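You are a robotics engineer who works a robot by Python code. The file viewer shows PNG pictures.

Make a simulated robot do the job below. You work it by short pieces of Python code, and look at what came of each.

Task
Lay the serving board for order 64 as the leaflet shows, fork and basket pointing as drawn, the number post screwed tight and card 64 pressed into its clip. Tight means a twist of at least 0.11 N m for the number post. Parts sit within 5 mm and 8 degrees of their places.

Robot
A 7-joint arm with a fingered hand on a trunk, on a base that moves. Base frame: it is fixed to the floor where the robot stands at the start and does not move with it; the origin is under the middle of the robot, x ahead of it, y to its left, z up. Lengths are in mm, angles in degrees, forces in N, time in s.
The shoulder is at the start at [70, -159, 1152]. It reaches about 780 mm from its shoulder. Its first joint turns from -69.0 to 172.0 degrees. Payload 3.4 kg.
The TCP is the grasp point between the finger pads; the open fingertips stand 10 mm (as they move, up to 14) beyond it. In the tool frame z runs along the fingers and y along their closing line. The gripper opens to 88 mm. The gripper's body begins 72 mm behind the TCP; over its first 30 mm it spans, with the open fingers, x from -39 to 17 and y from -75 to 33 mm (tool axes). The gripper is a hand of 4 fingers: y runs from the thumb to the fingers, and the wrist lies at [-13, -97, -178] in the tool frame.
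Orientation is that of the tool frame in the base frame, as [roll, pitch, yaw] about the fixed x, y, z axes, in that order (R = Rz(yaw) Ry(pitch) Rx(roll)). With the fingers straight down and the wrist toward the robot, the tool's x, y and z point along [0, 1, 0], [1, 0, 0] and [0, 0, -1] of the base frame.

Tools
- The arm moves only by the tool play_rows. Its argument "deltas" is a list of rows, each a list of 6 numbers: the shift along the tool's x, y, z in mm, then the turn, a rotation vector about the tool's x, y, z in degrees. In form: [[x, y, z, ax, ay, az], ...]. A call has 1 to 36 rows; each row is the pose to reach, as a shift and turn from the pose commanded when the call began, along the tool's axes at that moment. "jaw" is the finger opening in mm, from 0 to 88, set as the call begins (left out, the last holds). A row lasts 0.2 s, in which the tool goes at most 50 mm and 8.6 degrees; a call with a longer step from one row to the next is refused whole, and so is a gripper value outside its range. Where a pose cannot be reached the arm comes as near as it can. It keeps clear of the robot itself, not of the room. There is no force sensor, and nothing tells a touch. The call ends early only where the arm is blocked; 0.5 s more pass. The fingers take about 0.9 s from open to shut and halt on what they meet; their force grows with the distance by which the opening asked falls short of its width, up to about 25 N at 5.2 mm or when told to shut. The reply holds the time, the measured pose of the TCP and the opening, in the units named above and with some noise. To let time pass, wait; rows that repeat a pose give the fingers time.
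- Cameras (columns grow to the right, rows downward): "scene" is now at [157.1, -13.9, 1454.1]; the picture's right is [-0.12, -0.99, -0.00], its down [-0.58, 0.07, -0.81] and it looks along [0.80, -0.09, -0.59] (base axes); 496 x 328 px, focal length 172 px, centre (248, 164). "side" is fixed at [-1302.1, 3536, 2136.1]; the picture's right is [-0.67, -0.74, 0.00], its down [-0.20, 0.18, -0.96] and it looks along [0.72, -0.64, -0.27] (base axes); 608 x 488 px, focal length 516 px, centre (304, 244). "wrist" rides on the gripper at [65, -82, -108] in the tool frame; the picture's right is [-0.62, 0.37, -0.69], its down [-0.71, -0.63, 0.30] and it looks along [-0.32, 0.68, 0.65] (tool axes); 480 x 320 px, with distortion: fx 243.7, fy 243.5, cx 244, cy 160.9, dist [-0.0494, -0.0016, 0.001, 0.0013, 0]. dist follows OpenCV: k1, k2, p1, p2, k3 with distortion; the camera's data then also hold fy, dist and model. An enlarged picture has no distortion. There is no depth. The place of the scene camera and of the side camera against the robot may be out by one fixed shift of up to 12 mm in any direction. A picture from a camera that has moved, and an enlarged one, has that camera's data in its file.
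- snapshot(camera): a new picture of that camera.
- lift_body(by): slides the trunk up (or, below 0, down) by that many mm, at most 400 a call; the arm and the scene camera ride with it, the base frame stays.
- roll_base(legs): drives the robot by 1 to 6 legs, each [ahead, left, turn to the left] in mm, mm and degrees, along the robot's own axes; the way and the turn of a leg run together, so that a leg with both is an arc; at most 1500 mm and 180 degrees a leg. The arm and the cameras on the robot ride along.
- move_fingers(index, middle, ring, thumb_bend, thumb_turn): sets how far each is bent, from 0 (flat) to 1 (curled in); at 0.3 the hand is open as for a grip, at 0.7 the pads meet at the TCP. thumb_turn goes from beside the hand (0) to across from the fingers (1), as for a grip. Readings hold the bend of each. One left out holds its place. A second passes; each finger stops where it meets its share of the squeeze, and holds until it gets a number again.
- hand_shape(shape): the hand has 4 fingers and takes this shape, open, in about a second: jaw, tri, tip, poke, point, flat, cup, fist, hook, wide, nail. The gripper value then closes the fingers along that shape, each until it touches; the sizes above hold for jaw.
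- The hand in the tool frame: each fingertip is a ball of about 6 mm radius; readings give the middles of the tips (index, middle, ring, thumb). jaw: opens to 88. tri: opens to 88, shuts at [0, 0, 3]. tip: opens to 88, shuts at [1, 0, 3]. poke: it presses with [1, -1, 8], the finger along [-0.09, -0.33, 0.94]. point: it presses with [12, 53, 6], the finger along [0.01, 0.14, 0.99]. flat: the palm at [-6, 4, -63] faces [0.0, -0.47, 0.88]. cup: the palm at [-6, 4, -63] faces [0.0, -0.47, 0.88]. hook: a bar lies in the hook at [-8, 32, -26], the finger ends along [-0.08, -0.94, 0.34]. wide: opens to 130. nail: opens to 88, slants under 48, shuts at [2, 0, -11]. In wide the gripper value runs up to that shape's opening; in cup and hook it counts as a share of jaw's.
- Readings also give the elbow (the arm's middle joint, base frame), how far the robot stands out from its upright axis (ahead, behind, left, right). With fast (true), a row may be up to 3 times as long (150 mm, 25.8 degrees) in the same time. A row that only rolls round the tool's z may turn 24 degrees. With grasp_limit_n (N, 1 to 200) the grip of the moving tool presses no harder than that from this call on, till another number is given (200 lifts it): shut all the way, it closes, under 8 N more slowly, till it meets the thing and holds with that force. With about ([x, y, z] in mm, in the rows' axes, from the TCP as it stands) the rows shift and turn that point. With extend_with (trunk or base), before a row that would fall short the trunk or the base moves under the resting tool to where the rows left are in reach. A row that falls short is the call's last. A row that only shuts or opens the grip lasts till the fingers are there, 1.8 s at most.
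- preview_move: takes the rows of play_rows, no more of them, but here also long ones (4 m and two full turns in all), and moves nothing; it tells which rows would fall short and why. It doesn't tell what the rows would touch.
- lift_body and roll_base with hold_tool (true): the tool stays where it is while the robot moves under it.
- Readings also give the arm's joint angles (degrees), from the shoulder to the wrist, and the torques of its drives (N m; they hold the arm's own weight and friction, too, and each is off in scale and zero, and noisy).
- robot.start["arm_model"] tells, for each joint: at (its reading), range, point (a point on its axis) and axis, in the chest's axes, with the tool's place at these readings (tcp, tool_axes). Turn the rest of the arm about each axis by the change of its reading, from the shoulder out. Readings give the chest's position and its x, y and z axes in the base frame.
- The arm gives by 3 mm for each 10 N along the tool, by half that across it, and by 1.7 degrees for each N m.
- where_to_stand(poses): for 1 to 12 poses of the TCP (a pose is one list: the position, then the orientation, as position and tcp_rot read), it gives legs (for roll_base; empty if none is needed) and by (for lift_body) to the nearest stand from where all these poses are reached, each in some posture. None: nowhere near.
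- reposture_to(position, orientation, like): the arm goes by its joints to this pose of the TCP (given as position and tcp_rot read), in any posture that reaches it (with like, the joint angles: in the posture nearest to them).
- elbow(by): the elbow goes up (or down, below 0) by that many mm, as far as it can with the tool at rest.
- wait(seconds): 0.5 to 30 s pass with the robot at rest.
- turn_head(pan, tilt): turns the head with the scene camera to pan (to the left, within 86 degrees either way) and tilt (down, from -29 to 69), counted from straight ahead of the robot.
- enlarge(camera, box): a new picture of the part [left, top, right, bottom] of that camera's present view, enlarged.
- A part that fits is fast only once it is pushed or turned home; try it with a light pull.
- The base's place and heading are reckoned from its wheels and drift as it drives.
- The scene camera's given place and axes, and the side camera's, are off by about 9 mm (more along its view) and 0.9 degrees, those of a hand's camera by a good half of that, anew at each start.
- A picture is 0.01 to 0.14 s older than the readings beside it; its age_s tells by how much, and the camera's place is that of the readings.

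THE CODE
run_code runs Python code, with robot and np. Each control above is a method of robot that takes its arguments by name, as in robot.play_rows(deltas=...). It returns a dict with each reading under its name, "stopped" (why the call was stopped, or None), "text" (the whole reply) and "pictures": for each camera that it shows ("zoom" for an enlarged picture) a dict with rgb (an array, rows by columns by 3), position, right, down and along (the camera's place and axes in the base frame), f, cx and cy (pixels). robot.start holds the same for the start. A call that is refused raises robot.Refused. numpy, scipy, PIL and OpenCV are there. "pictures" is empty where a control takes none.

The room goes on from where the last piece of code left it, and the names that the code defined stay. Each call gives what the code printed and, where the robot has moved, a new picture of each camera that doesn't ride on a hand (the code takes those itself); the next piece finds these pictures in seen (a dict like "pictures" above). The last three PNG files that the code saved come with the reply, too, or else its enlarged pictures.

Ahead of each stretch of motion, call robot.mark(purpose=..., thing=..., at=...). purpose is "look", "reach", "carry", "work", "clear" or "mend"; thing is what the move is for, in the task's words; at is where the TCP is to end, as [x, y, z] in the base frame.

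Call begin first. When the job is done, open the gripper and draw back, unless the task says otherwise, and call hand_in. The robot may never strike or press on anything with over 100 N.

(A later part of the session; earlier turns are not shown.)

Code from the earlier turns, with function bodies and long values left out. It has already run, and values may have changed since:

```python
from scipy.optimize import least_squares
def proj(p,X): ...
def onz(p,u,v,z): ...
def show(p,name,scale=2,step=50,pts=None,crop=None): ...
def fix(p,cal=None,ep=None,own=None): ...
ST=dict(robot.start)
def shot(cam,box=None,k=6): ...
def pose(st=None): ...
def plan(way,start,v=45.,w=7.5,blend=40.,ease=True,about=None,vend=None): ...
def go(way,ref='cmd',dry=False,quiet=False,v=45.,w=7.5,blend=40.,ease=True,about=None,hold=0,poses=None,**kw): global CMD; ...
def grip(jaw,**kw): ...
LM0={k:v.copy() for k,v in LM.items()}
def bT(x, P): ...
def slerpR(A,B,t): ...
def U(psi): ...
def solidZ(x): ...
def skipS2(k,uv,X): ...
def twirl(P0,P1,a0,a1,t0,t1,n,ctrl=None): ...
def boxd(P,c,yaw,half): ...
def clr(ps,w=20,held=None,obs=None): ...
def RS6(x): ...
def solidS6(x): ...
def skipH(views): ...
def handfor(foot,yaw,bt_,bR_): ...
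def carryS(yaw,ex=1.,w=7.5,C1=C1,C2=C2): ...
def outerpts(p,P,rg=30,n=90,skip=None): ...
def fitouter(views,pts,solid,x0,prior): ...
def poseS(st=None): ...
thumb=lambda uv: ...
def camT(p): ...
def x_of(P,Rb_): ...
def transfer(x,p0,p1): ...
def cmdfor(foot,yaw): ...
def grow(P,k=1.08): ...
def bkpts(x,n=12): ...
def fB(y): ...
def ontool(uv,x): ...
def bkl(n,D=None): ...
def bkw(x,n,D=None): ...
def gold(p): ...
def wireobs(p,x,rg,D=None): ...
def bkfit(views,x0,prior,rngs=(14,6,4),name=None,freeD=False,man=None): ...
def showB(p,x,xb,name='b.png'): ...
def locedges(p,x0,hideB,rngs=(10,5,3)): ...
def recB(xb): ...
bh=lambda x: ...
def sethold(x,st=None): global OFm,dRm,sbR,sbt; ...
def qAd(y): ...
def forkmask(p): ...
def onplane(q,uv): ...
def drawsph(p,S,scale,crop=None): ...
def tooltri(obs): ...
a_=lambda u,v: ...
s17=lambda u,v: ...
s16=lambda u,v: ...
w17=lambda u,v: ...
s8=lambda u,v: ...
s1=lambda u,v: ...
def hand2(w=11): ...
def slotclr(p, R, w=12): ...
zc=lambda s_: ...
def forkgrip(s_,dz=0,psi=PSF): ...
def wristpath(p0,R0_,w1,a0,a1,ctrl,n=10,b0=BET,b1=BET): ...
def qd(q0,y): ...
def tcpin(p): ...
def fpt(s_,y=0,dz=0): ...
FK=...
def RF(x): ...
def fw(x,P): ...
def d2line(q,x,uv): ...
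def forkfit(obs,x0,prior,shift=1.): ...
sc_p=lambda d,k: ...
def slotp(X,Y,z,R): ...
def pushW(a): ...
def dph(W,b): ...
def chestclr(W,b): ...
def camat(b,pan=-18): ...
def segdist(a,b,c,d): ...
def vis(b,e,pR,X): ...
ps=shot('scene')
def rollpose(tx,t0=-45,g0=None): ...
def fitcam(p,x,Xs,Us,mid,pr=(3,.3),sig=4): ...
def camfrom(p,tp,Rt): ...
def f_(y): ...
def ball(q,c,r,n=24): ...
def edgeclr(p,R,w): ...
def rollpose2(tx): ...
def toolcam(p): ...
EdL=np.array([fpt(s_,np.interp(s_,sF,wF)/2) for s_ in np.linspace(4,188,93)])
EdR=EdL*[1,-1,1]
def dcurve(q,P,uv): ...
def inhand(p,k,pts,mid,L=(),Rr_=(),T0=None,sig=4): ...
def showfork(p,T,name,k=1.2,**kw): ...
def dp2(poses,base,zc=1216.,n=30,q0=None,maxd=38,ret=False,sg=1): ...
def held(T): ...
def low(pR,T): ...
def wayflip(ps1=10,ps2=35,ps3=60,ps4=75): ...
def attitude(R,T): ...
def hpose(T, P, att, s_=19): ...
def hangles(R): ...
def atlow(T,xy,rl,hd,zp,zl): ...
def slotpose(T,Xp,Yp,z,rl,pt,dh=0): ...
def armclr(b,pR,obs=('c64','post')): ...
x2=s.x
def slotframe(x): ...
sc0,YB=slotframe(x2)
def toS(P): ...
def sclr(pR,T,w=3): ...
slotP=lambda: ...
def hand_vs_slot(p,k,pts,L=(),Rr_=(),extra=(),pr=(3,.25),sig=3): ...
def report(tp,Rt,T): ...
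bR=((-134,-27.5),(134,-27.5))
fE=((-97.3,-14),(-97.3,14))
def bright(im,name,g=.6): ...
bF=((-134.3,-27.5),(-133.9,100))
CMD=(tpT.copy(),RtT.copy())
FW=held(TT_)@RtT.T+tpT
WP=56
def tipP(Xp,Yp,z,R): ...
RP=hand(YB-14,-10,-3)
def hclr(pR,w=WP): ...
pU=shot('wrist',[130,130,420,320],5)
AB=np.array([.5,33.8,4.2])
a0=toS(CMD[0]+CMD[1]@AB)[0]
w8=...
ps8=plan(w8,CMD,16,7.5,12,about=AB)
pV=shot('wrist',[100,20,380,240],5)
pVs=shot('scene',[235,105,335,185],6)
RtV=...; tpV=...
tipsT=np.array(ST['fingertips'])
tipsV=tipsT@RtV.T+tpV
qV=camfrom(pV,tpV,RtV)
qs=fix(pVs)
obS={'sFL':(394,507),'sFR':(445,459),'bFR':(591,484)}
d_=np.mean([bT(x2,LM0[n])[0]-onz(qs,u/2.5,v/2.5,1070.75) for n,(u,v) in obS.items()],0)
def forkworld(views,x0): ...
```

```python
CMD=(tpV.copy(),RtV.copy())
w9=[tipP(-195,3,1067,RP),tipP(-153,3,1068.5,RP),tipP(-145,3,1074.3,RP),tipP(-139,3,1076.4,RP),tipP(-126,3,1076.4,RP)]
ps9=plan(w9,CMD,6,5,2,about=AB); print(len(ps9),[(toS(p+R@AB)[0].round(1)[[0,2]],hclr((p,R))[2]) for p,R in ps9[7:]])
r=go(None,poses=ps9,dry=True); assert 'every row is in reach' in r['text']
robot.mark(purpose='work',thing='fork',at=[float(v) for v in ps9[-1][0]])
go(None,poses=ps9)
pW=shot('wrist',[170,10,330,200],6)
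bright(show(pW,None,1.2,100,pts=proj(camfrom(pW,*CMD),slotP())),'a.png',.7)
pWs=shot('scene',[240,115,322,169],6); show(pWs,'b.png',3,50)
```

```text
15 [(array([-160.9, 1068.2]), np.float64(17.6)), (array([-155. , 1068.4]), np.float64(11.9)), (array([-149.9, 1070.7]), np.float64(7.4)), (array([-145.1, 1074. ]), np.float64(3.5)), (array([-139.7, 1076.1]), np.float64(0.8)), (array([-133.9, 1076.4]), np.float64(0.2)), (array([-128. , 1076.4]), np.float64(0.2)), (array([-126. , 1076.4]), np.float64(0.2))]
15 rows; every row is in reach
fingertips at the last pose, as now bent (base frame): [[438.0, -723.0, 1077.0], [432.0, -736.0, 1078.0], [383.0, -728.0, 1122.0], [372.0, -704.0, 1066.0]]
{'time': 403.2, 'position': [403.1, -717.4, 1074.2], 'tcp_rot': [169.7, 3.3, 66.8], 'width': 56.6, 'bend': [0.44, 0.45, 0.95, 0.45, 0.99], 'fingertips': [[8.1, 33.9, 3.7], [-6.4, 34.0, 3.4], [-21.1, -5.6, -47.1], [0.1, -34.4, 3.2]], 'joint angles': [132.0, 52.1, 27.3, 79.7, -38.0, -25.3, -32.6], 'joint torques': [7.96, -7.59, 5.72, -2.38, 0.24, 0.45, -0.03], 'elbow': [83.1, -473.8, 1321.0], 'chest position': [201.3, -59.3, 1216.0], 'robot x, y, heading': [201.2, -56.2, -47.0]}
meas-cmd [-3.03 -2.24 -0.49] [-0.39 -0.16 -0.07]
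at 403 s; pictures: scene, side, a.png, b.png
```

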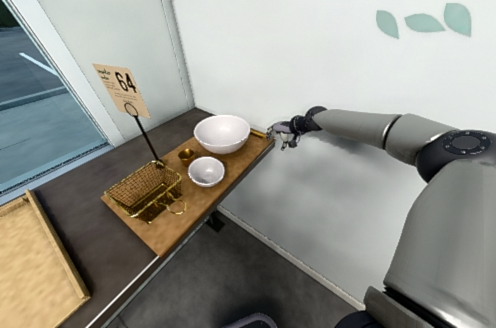

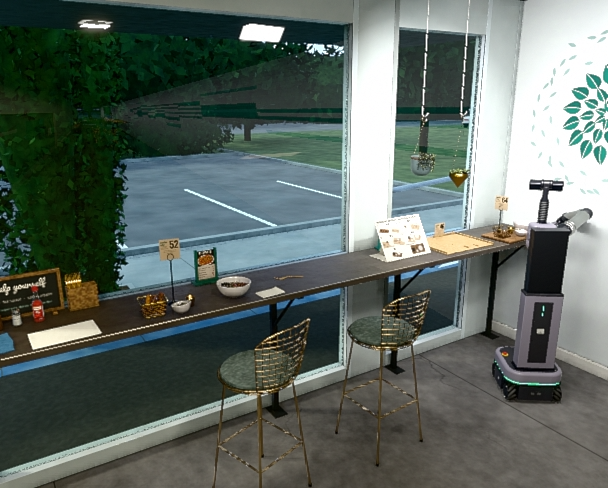

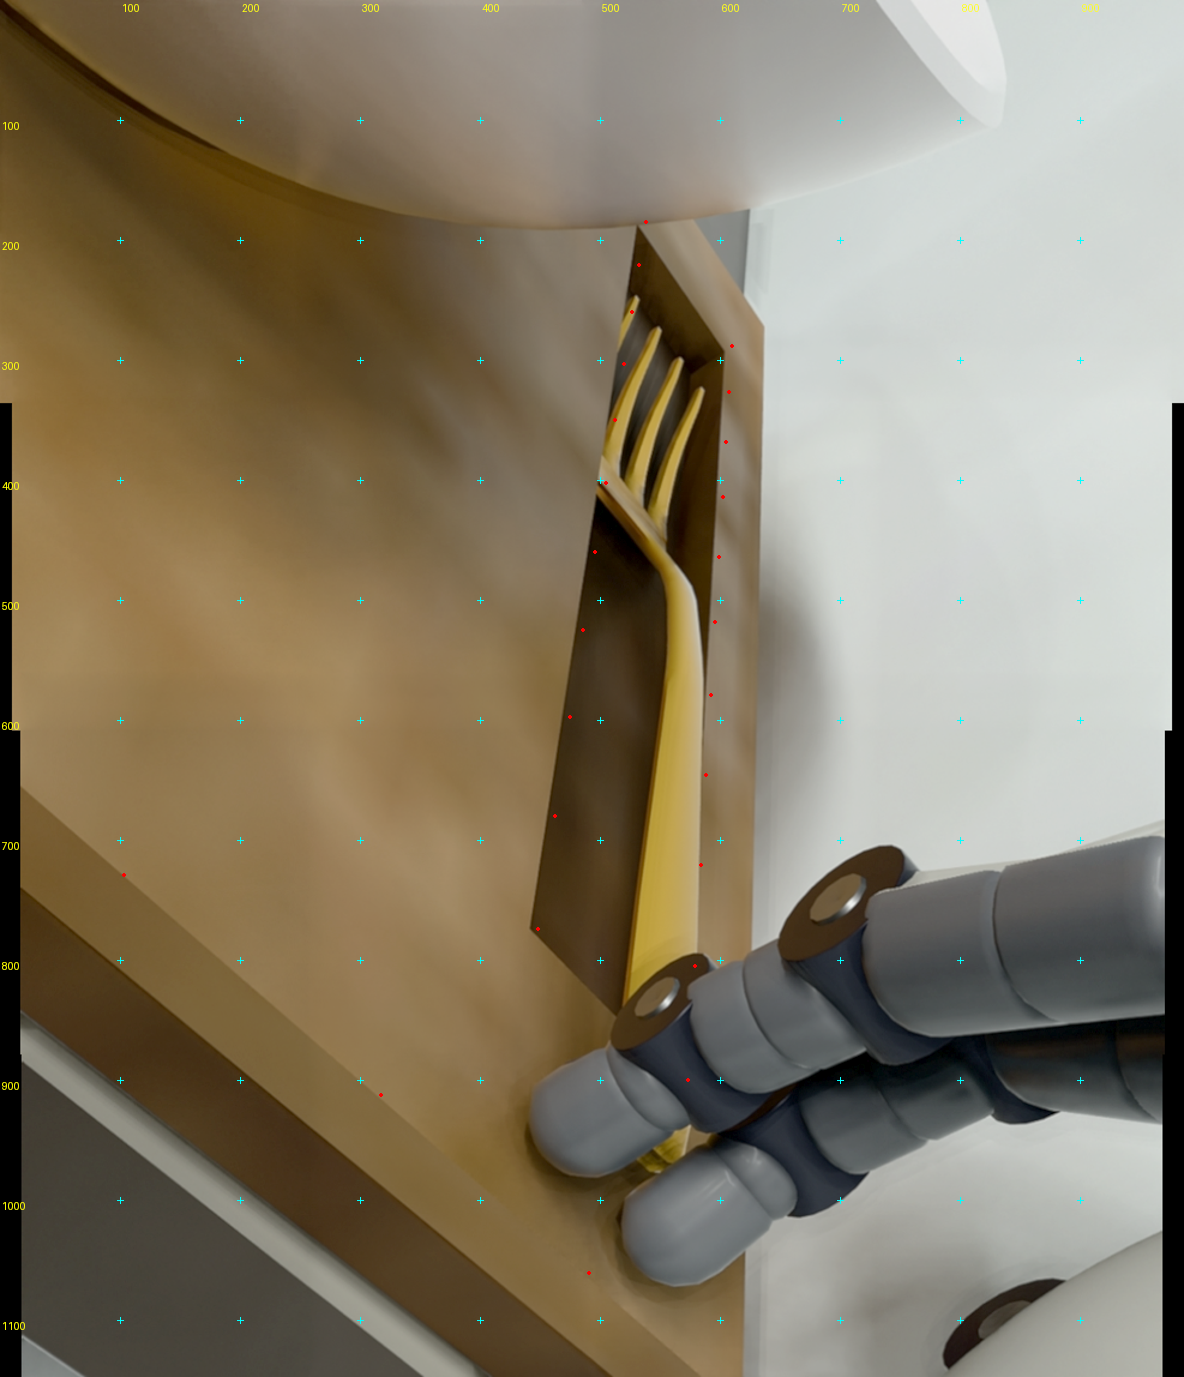

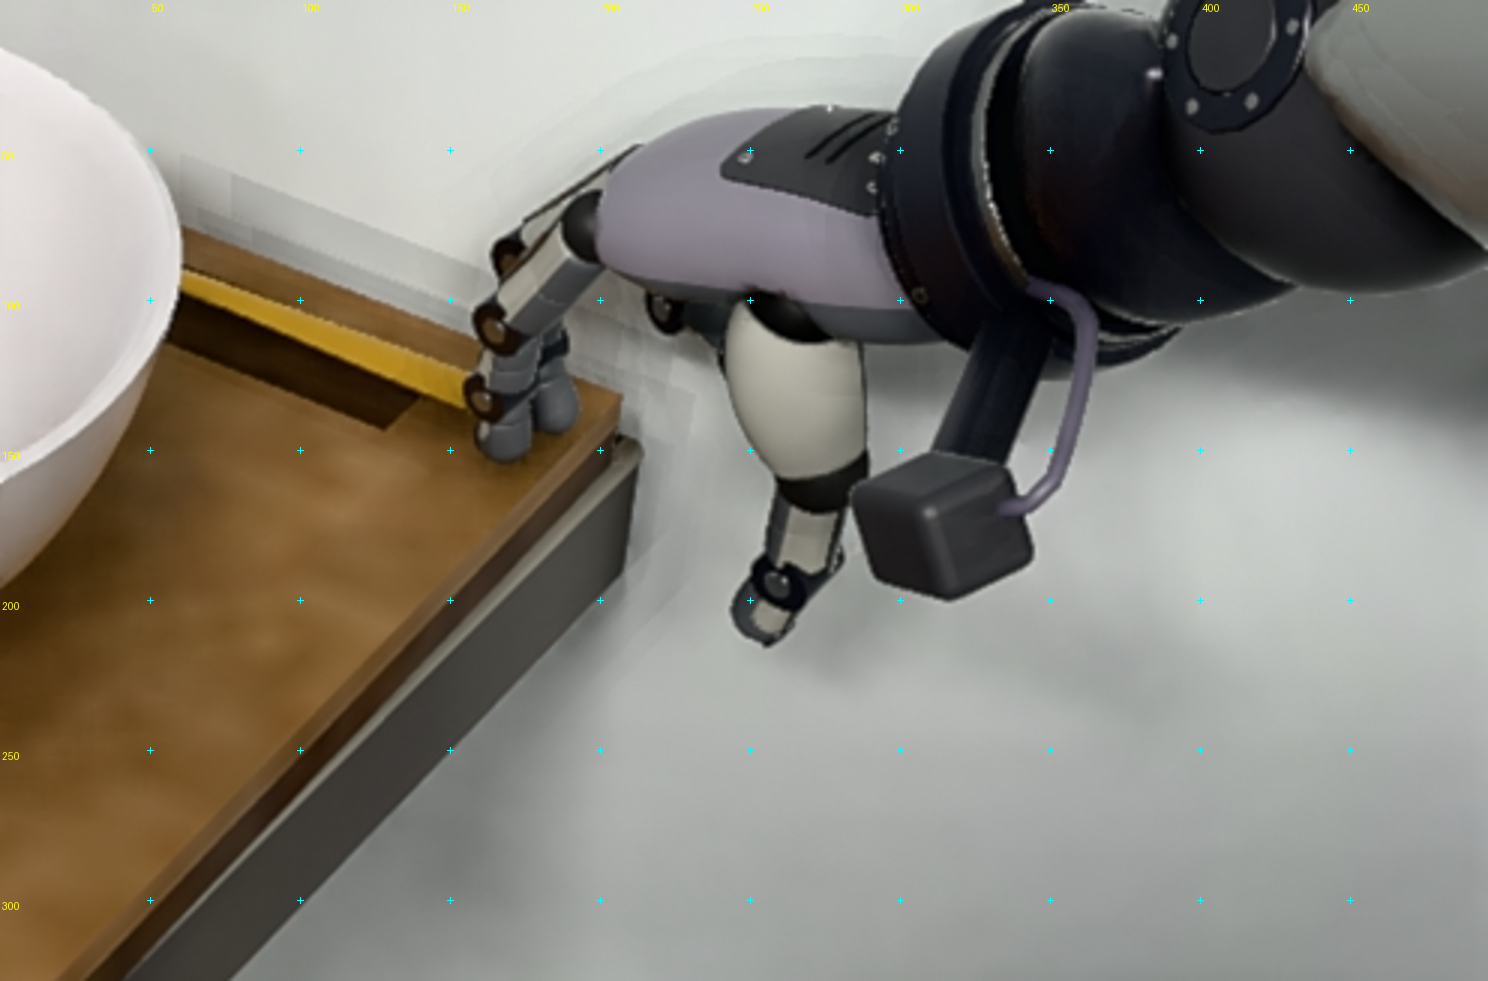

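```python
tpW,RtW=hand_vs_slot(pW,1.2,{'sFL':(529,928),'sBL':(637,226),'sBR':(724,350)},[],[],[((21,787),*bF),((690,1366),*bF),((745,1350),*bR),((764,326),*bR),((764,326),(134,-27),(134,60))],pr=(4,.3),sig=2)
print('AB',toS(tpW+RtW@AB),toS(CMD[0]+CMD[1]@AB))
qW=camfrom(pW,tpW,RtW)
xW=forkworld([(qW,1.2,{'t1':(637,297),'t2':(658,328),'t3':(680,358),'t4':(702,388),'end':(662,1168)},[(662,940),(674,800),(684,680)],2)],np.r_[(sc0-122*U(YB))[:2],1070,0,3,YB])
fin=tipP(-96,3,1076.4,RP); print(hclr((fin[0]-RP@AB,RP)))
```

```text
cam [ 3.88  0.18 -1.09  0.12 -0.16  0.12] sd [0.56 1.06 0.92 0.18 0.12 0.14] [ 0.5  0.1  0.2 -0.  -0.2 -0.2 -0.   0.  -0.6 -0.1  0.   1.   0.  -0.3  0.4 -0.5  0.4]
AB [[-125.27    2.25 1076.4 ]] [[-126.     3.  1076.4]]
sd [3.02 3.79 2.53 1.61 0.48 0.67] [-0.4  0.1  0.1 -0.   0.1  0.1 -0.2 -0.2 -3.8 -0.1  1.1  1.2 -0.1  0.1 -0.8  0.3  0.1  0.4  0.5]
s=0,49,95,148,190
 [[-116.92   -7.07 1072.79]
 [ -67.75   -4.99 1074.03]
 [ -21.62   -3.04 1074.72]
 [  30.54   -0.76 1061.89]
 [  73.21    1.   1070.08]] 
roll,pitch,rel heading [0.35 4.13 2.45]
[50, 19, np.float64(0.2), np.float64(-3.4)]
at 403 s; pictures: none, as the robot has not moved
```

```python
qs=fix(pWs); obS={'sFL':(385,430),'bFR':(623,397)}; d_=np.mean([bT(x2,LM0[n])[0]-onz(qs,u/3,v/3,1070.75) for n,(u,v) in obS.items()],0); print('scene shift',d_); qs['position']=qs['position']+d_
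def forkflat(views,x0,zEnd,zHead):
    def X(y):
        pt=np.degrees(np.arcsin((zEnd-1.9-(zHead-1.5))/144)); return np.r_[(sc0+y[0]*U(YB)+y[1]*U(YB+90))[:2],zEnd-1.9+4*np.sin(np.radians(pt)),0,pt,YB+y[2]]
    def f_(y):
        r=[]; x=X(y)
        for q,k,pts,mid,sg in views:
            if pts: r+=list(((proj(q,fw(x,np.array([FK[n] for n in pts])))-np.array(list(pts.values()))/k)/sg).ravel())
            r+=[d2line(q,x,np.array(uv)/k)/sg for uv in mid]
        return np.r_[r,(y-x0)/[30,20,10]]
    s=least_squares(f_,np.array(x0,float),loss='soft_l1'); x=X(s.x); print(s.x,s.fun.round(1)); print('s=0,95,148,190\n',toS(fw(x,np.array([fpt(s_) for s_ in(0,95,148,190)])))); return x
xW=forkflat([(qW,1.2,{'t1':(637,297),'t2':(658,328),'t3':(680,358),'t4':(702,388)},[(662,940),(674,800),(684,680)],2)],[-120,0,0],1072.1,1063.8)
xW2=forkflat([(qs,3,{},[(440,383),(350,346),(260,309),(200,284)],.8)],[-120,0,0],1072.1,1063.8)
show(pWs,'b.png',8,0,crop=(40,60,220,170),pts=proj(qs,np.r_[fw(xW,np.r_[EdL[::3],EdR[::3]]),slotP()]))
```

```text
scene shift [ 0.79 -0.46 -0.  ]
[-126.03   -6.94    3.27] [-0.8 -0.3  0.1 -0.2  0.5  0.2  0.5  0.1  0.1  0.5 -1.4 -0.2 -0.3  0.3]
s=0,95,148,190
 [[-125.93   -6.94 1072.22]
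 [ -30.75   -1.5  1075.79]
 [  21.59    1.48 1063.85]
 [  64.07    3.91 1072.78]]
[-117.58   -6.68    2.3 ] [-0.  -0.1  0.3 -0.1  0.1 -0.3  0.2]
s=0,95,148,190
 [[-117.48   -6.68 1072.22]
 [ -22.22   -2.85 1075.79]
 [  30.17   -0.74 1063.85]
 [  72.68    0.97 1072.78]]
at 403 s; pictures: b.png
```

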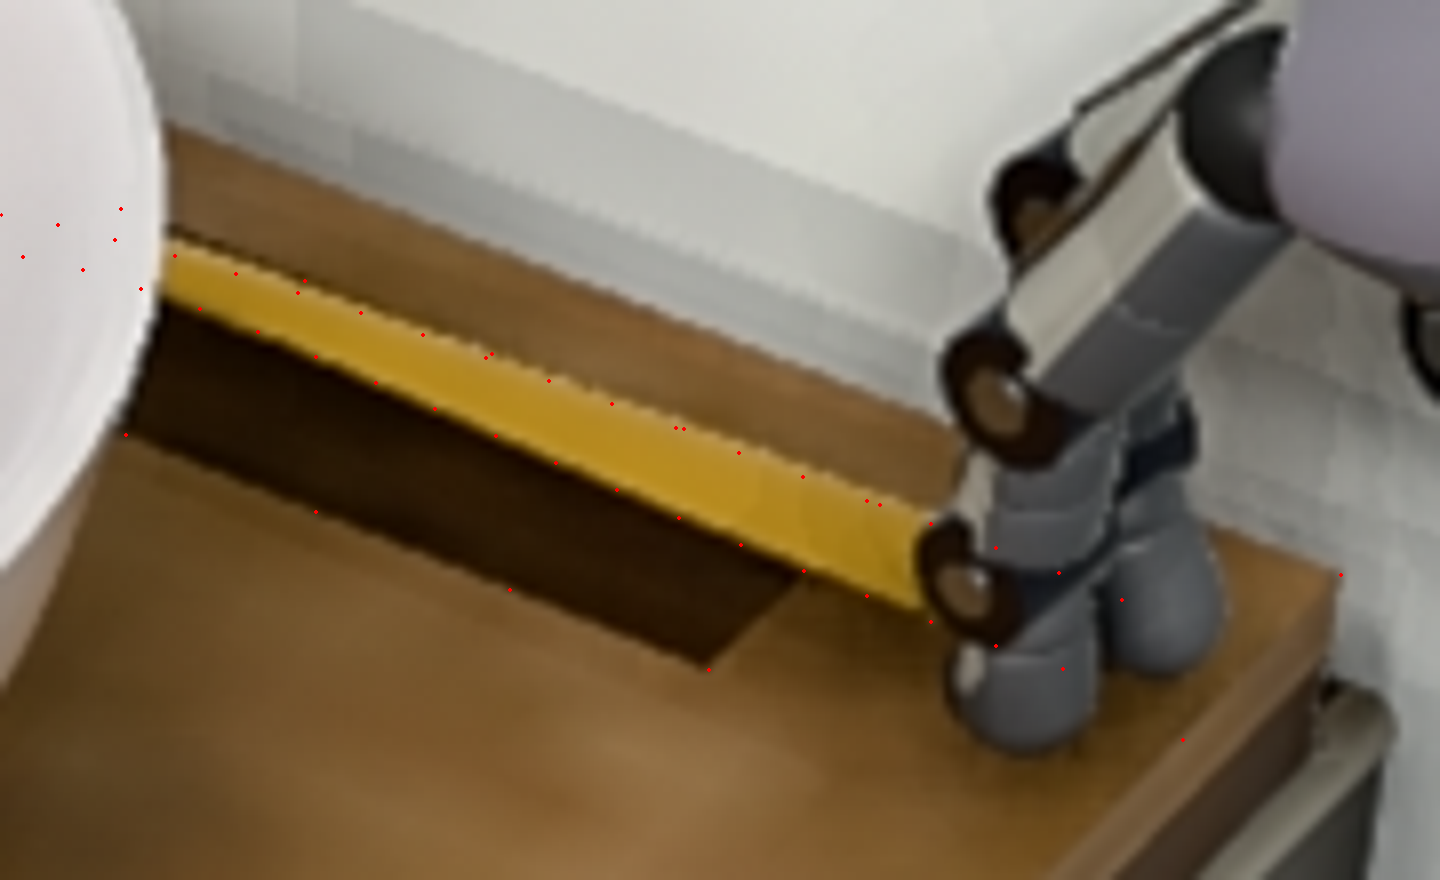

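```python
for z in(1076,1077.5,1079):
    print(z,'scene',toS(onz(qs,168,145.25,z))[0],toS(onz(qs,184.6,136,z))[0],'wrist',toS(onz(qW,583/1.2,1122/1.2,z))[0],toS(onz(qW,678/1.2,1228/1.2,z))[0])
pW2=shot('wrist',[225,150,305,203],6)
im=show(pW2,None,3,20,crop=(60,0,400,318)); bright(im,'a.png',.7)
q2=camfrom(pW2,tpW,RtW); print(pW2['rgb'].shape)
for x_ in(-117,-120,-123,-126): print(x_,[(proj(q2,np.r_[(sc0+x_*U(YB)+y_*U(YB+90))[:2],1072.5])[0]-[60,0]).round()*3 for y_ in(-3,-7,-11)])
```

```text
1076 scene [-122.77    6.91 1076.  ] [-126.82   -8.09 1076.  ] wrist [-123.38    8.37 1076.  ] [-125.47   -7.69 1076.  ]
1077.5 scene [-123.65    8.72 1077.5 ] [-127.69   -6.23 1077.5 ] wrist [-125.42   10.06 1077.5 ] [-127.47   -5.71 1077.5 ]
1079 scene [-124.53   10.53 1079.  ] [-128.55   -4.37 1079.  ] wrist [-127.46   11.74 1079.  ] [-129.47   -3.73 1079.  ]
(320, 480, 3)
-117 [array([360., 327.]), array([417., 381.]), array([471., 432.])]
-120 [array([354., 381.]), array([411., 435.]), array([468., 489.])]
-123 [array([351., 438.]), array([408., 492.]), array([465., 546.])]
-126 [array([345., 498.]), array([405., 552.]), array([462., 603.])]
at 403 s; pictures: a.png
```

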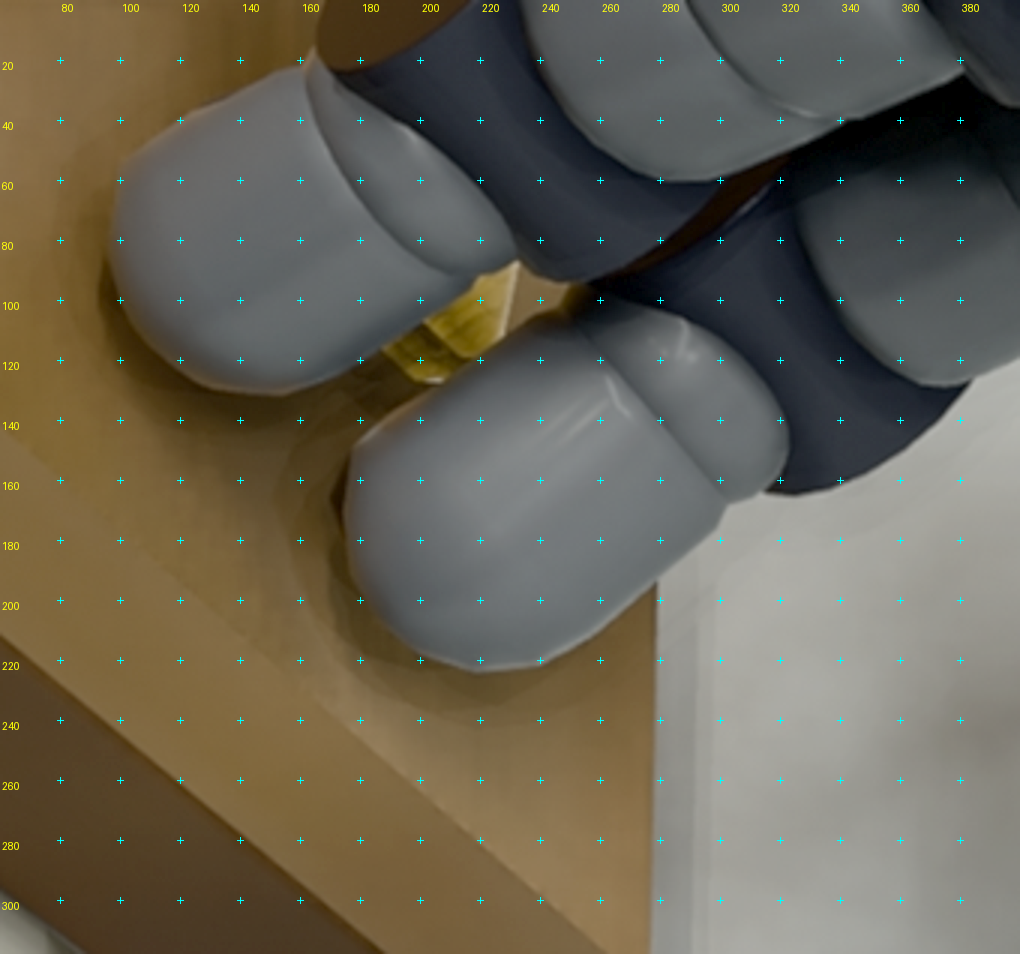

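```python
w10=[tipP(-112,7,1076.4,RP),tipP(-100.5,7.5,1076.4,RP)]
ps10=plan(w10,CMD,4.5,5,2,about=AB); print(len(ps10),hclr(ps10[-1])[:3])
robot.mark(purpose='work',thing='fork',at=[float(v) for v in ps10[-1][0]])
go(None,poses=ps10)
pX=shot('wrist',[170,30,330,210],6)
bright(show(pX,None,1.2,100,pts=proj(camfrom(pX,*CMD),slotP())),'a.png',.7)
pXs=shot('scene',[235,112,317,166],6); show(pXs,'b.png',6,20,crop=(50,60,270,200))
```

```text
7 [50, 24, np.float64(0.2)]
{'time': 404.9, 'position': [429.0, -718.1, 1074.7], 'tcp_rot': [169.9, 3.3, 66.9], 'width': 56.6, 'bend': [0.44, 0.45, 0.95, 0.45, 0.99], 'fingertips': [[8.1, 33.9, 3.7], [-6.4, 34.0, 3.4], [-21.1, -5.6, -47.1], [0.1, -34.4, 3.2]], 'joint angles': [128.7, 47.8, 29.3, 76.7, -36.3, -24.6, -31.4], 'joint torques': [8.43, -6.6, 5.52, -2.55, 0.22, 0.41, -0.03], 'elbow': [107.9, -478.9, 1323.5], 'chest position': [201.3, -59.3, 1216.0], 'robot x, y, heading': [201.2, -56.2, -47.0]}
meas-cmd [-3.02 -3.34  0.  ] [-0.31  0.03  0.02]
at 405 s; pictures: scene, side, a.png, b.png
```

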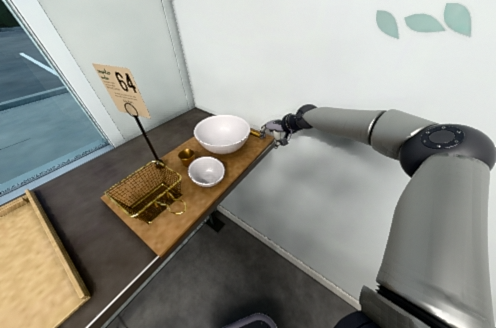

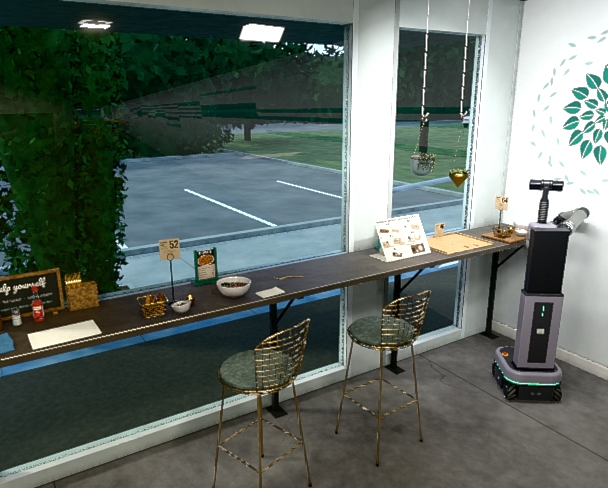

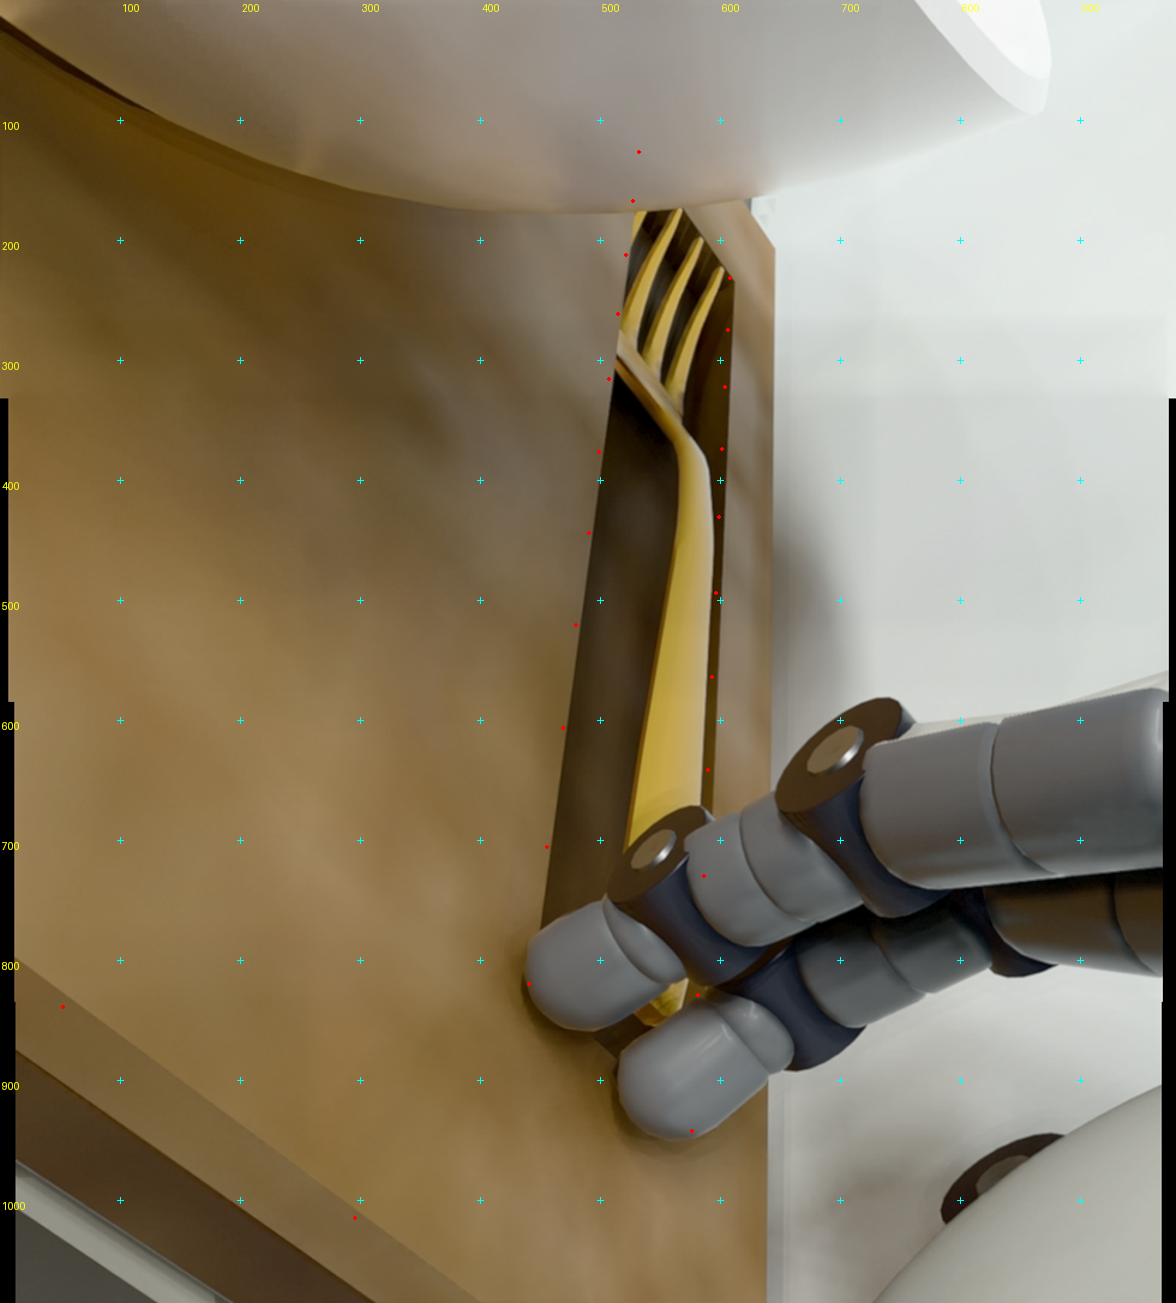

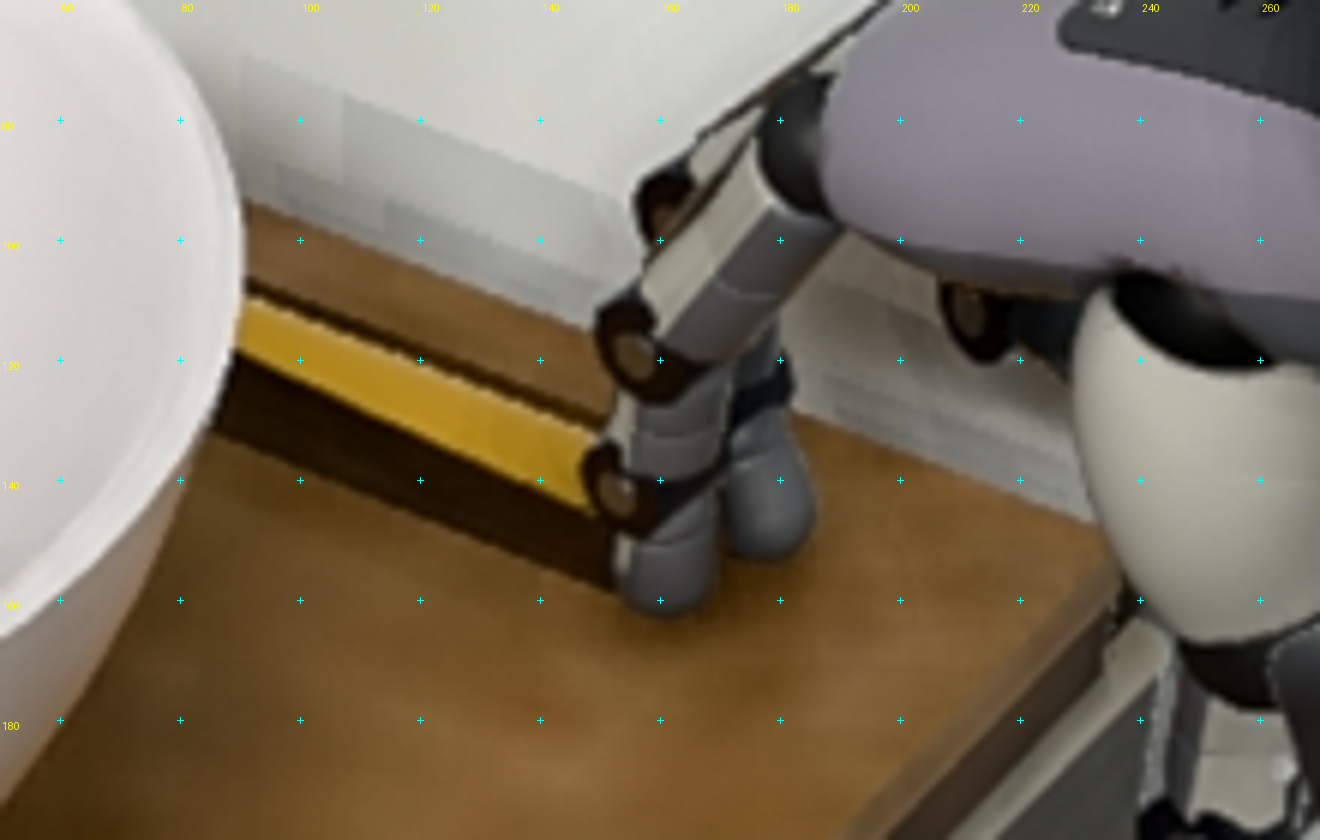

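```python
tpX,RtX=hand_vs_slot(pX,1.2,{'sBR':(734,281)},[(542,925),(632,225)],[(713,805)],[((597,1040),*fE),((15,958),*bF),((480,1298),*bF),((767,1290),*bR),((775,248),*bR),((775,248),(134,-27),(134,60))],pr=(4,.3),sig=2)
print('AB',toS(tpX+RtX@AB)); qX=camfrom(pX,tpX,RtX)
vw=[(qX,1.2,{'t2':(680,210),'t3':(700,240),'t4':(721,269),'end':(660,1020)},[(668,800),(682,650),(695,520)],2)]
for zE in(1072,1074,1076):
    for zH in(1063.2,1063.8): print(zE,zH); forkflat(vw,[-95,0,0],zE,zH)
```

```text
cam [ 3.16  1.5  -0.26  0.22 -0.05  0.01] sd [0.47 1.15 1.06 0.23 0.13 0.16] [-0.4 -0.3  0.1  1.  -0.3  0.2  0.3 -0.5 -0.1 -0.4 -0.2  0.8  0.4 -0.1  0.7 -0.2  0. ]
AB [[-100.88    8.24 1076.1 ]]
1072 1063.2
[-92.71  -1.28  -0.06] [ 3.7 -1.7  4.4 -1.5  4.3 -1.4 -7.8  1.9 -1.3  1.4  1.1  0.1 -0.1 -0. ]
s=0,95,148,190
 [[ -92.6    -1.28 1072.13]
 [   2.75   -1.39 1075.37]
 [  55.13   -1.45 1063.25]
 [  97.71   -1.5  1072.03]]
1072 1063.8
[-93.15  -0.73  -0.3 ] [ 5.4 -1.9  6.1 -1.6  6.  -1.5 -9.2  2.1 -1.9  1.5  1.7  0.1 -0.  -0. ]
s=0,95,148,190
 [[ -93.06   -0.73 1072.11]
 [   2.28   -1.23 1075.76]
 [  54.71   -1.5  1063.85]
 [  97.26   -1.72 1072.81]]
1074 1063.2
[-94.54   0.36  -0.21] [ 0.8 -1.2  1.6 -0.9  1.6 -0.7 -5.4  0.9 -0.5  1.5  0.5  0.   0.  -0. ]
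s=0,95,148,190
 [[ -94.41    0.36 1074.18]
 [   0.98    0.01 1076.1 ]
 [  53.19   -0.18 1063.25]
 [  95.89   -0.34 1071.43]]
1074 1063.8
[-95.07   0.86  -0.37] [ 2.3 -1.7  3.  -1.4  3.1 -1.1 -6.7  1.5 -1.   1.4  0.9 -0.   0.  -0. ]
s=0,95,148,190
 [[ -94.95    0.86 1074.17]
 [   0.43    0.25 1076.48]
 [  52.69   -0.08 1063.85]
 [  95.36   -0.35 1072.21]]
1076 1063.2
[-96.1    1.76  -0.42] [-1.5 -0.1 -0.6  0.3 -0.6  0.5 -2.3 -0.4  1.1  2.1  0.4 -0.   0.1 -0. ]
s=0,95,148,190
 [[ -95.95    1.76 1076.24]
 [  -0.54    1.06 1076.82]
 [  51.48    0.68 1063.25]
 [  94.29    0.36 1070.84]]
1076 1063.8
[-96.83   2.48  -0.58] [-0.3 -0.8  0.6 -0.4  0.6 -0.  -4.2  0.3  0.1  1.6  0.4 -0.1  0.1 -0.1]
s=0,95,148,190
 [[ -96.68    2.48 1076.22]
 [  -1.28    1.52 1077.21]
 [  50.8     0.99 1063.85]
 [  93.57    0.56 1071.62]]
at 405 s; pictures: none, as the robot has not moved
```

```python
def tp_(X,Y,z): p,R=tipP(X,Y,z,RP); return p-R@AB,R
robot.mark(purpose='work',thing='fork',at=[float(v) for v in tp_(-98.9,6.8,1076.4)[0]])
go(None,poses=[tp_(-98.9,6.8,1076.4)])
robot.mark(purpose='clear',thing='fork',at=[float(v) for v in tp_(-122,7,1088)[0]])
go(None,poses=[tp_(-101,6.8,1076.5),tp_(-105,6.8,1077),tp_(-111,7,1080),tp_(-118,7,1085),tp_(-122,7,1088)])
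pY=shot('wrist',[150,10,320,210],6)
bright(show(pY,None,1.2,100,pts=proj(camfrom(pY,*CMD),slotP())),'a.png',.7)
pYs=shot('scene',[235,112,317,166],6); show(pYs,'b.png',6,20,crop=(50,60,270,200))
```

```text
{'time': 405.5, 'position': [430.7, -716.8, 1074.9], 'tcp_rot': [169.9, 3.3, 66.9], 'width': 56.6, 'bend': [0.44, 0.45, 0.95, 0.45, 0.99], 'fingertips': [[8.1, 33.9, 3.7], [-6.4, 34.0, 3.4], [-21.1, -5.6, -47.1], [0.1, -34.4, 3.2]], 'joint angles': [128.3, 47.6, 29.6, 76.2, -36.1, -24.6, -31.5], 'joint torques': [8.47, -6.55, 5.44, -2.51, 0.2, 0.38, -0.03], 'elbow': [106.4, -476.3, 1321.9], 'chest position': [201.2, -59.5, 1216.4], 'robot x, y, heading': [201.2, -56.2, -47.0]}
meas-cmd [-2.79 -1.1   0.2 ] [-0.31  0.03  0.02]
{'time': 407.0, 'position': [407.3, -715.0, 1087.3], 'tcp_rot': [169.9, 3.4, 66.9], 'width': 56.6, 'bend': [0.44, 0.45, 0.95, 0.45, 0.99], 'fingertips': [[8.1, 33.9, 3.7], [-6.4, 34.0, 3.4], [-21.1, -5.6, -47.1], [0.1, -34.4, 3.2]], 'joint angles': [134.0, 50.9, 26.4, 80.2, -37.8, -25.8, -31.2], 'joint torques': [8.58, -6.42, 5.16, -2.24, 0.15, 0.3, -0.06], 'elbow': [84.3, -471.4, 1327.1], 'chest position': [200.9, -59.3, 1216.4], 'robot x, y, heading': [201.2, -56.2, -47.0]}
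meas-cmd [-3.41 -3.15  1.  ] [-0.41  0.07  0.02]
at 407 s; pictures: scene, side, a.png, b.png
```

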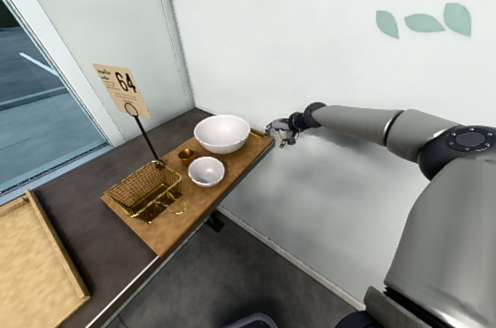

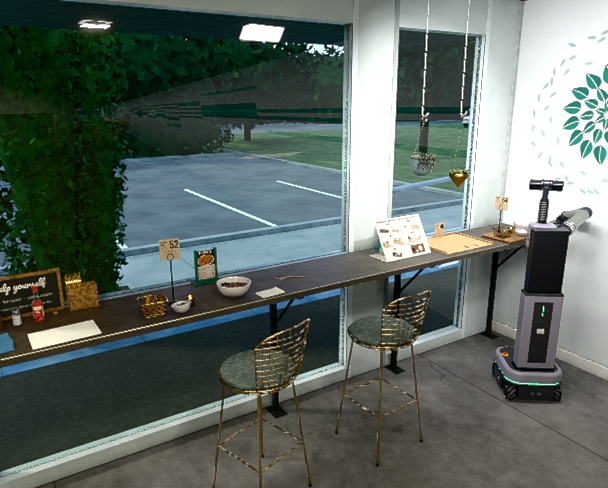

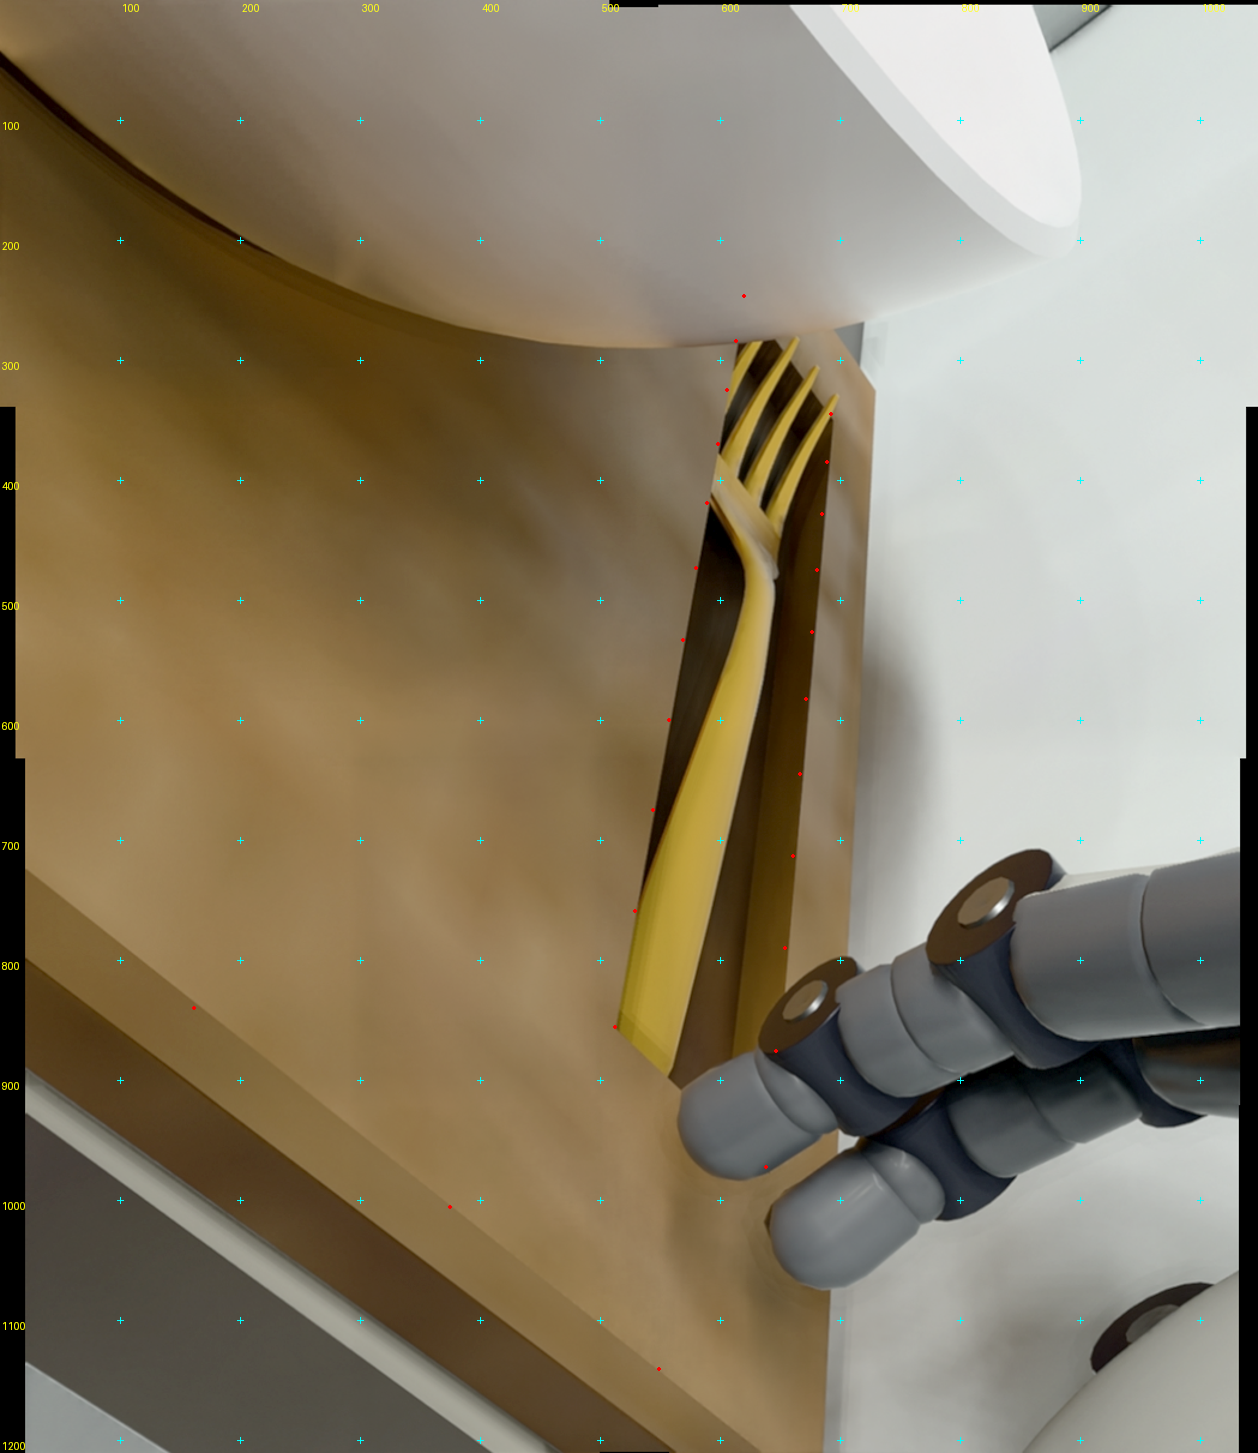

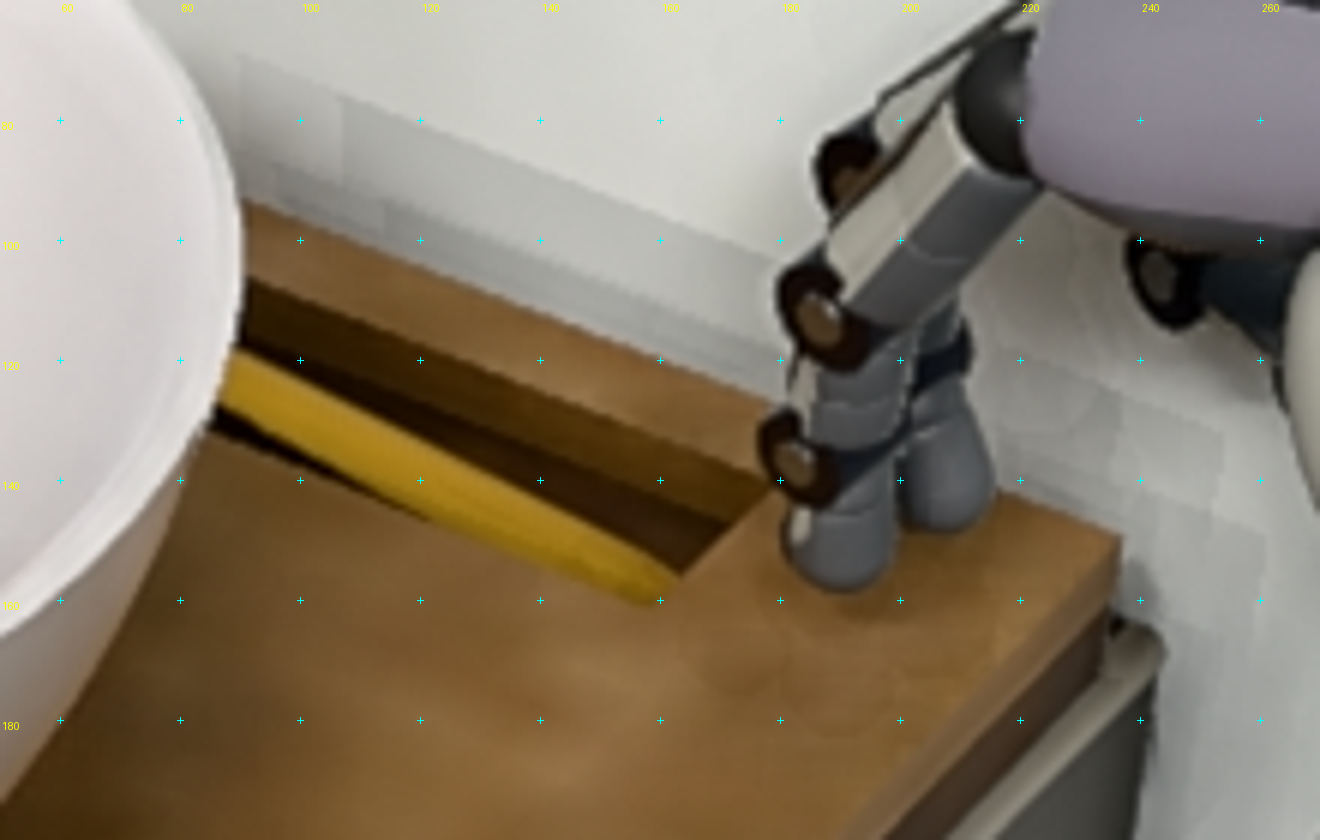

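```python
tpY,RtY=hand_vs_slot(pY,1.2,{'sFL':(616,1029)},[(738,348)],[(786,980),(831,430)],[((678,1087),*fE),((26,870),*bF),((755,1448),*bF),((825,1440),*bR),((875,390),*bR),((875,390),(134,-27),(134,60))],pr=(4,.3),sig=2)
qY=camfrom(pY,tpY,RtY)
vw=[(qY,1.2,{'t2':(796,338),'t3':(816,367),'t4':(836,396)},[(678,900),(708,800),(738,700),(757,620)],2)]
for zf in(1063.3,1063.9): xY=forkflat(vw,[-95,0,0],zf+.2,zf)
bright(show(pY,None,2,0,crop=(450,240,800,960),pts=proj(qY,fw(xY,np.r_[EdL[::3],EdR[::3]]))),'a.png',.7)
show(ps,'b.png',4,0,crop=(480,1030,860,1230))
```

```text
cam [ 2.69  1.1  -2.71  0.05 -0.11  0.1 ] sd [0.68 1.06 1.02 0.2  0.14 0.16] [ 0.3  0.1 -0.  -0.1 -0.   0.1 -0.   0.1 -0.4 -0.   0.2  0.7  0.3 -0.7  0.2 -0.4  0.3]
[-94.29   4.04  -1.23] [-0.2 -0.1  0.2  0.1  0.3 -0.1  0.1  0.2 -0.1 -0.4  0.   0.2 -0.1]
s=0,95,148,190
 [[ -94.29    4.04 1063.39]
 [   0.67    2.01 1072.33]
 [  53.67    0.87 1063.35]
 [  95.65   -0.03 1074.66]]
[-96.33   4.76  -1.24] [-0.2 -0.2  0.2  0.1  0.3 -0.   0.1  0.2 -0.1 -0.5 -0.   0.2 -0.1]
s=0,95,148,190
 [[ -96.33    4.76 1063.99]
 [  -1.36    2.71 1072.93]
 [  51.64    1.56 1063.95]
 [  93.61    0.65 1075.26]]
at 407 s; pictures: a.png, b.png
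```

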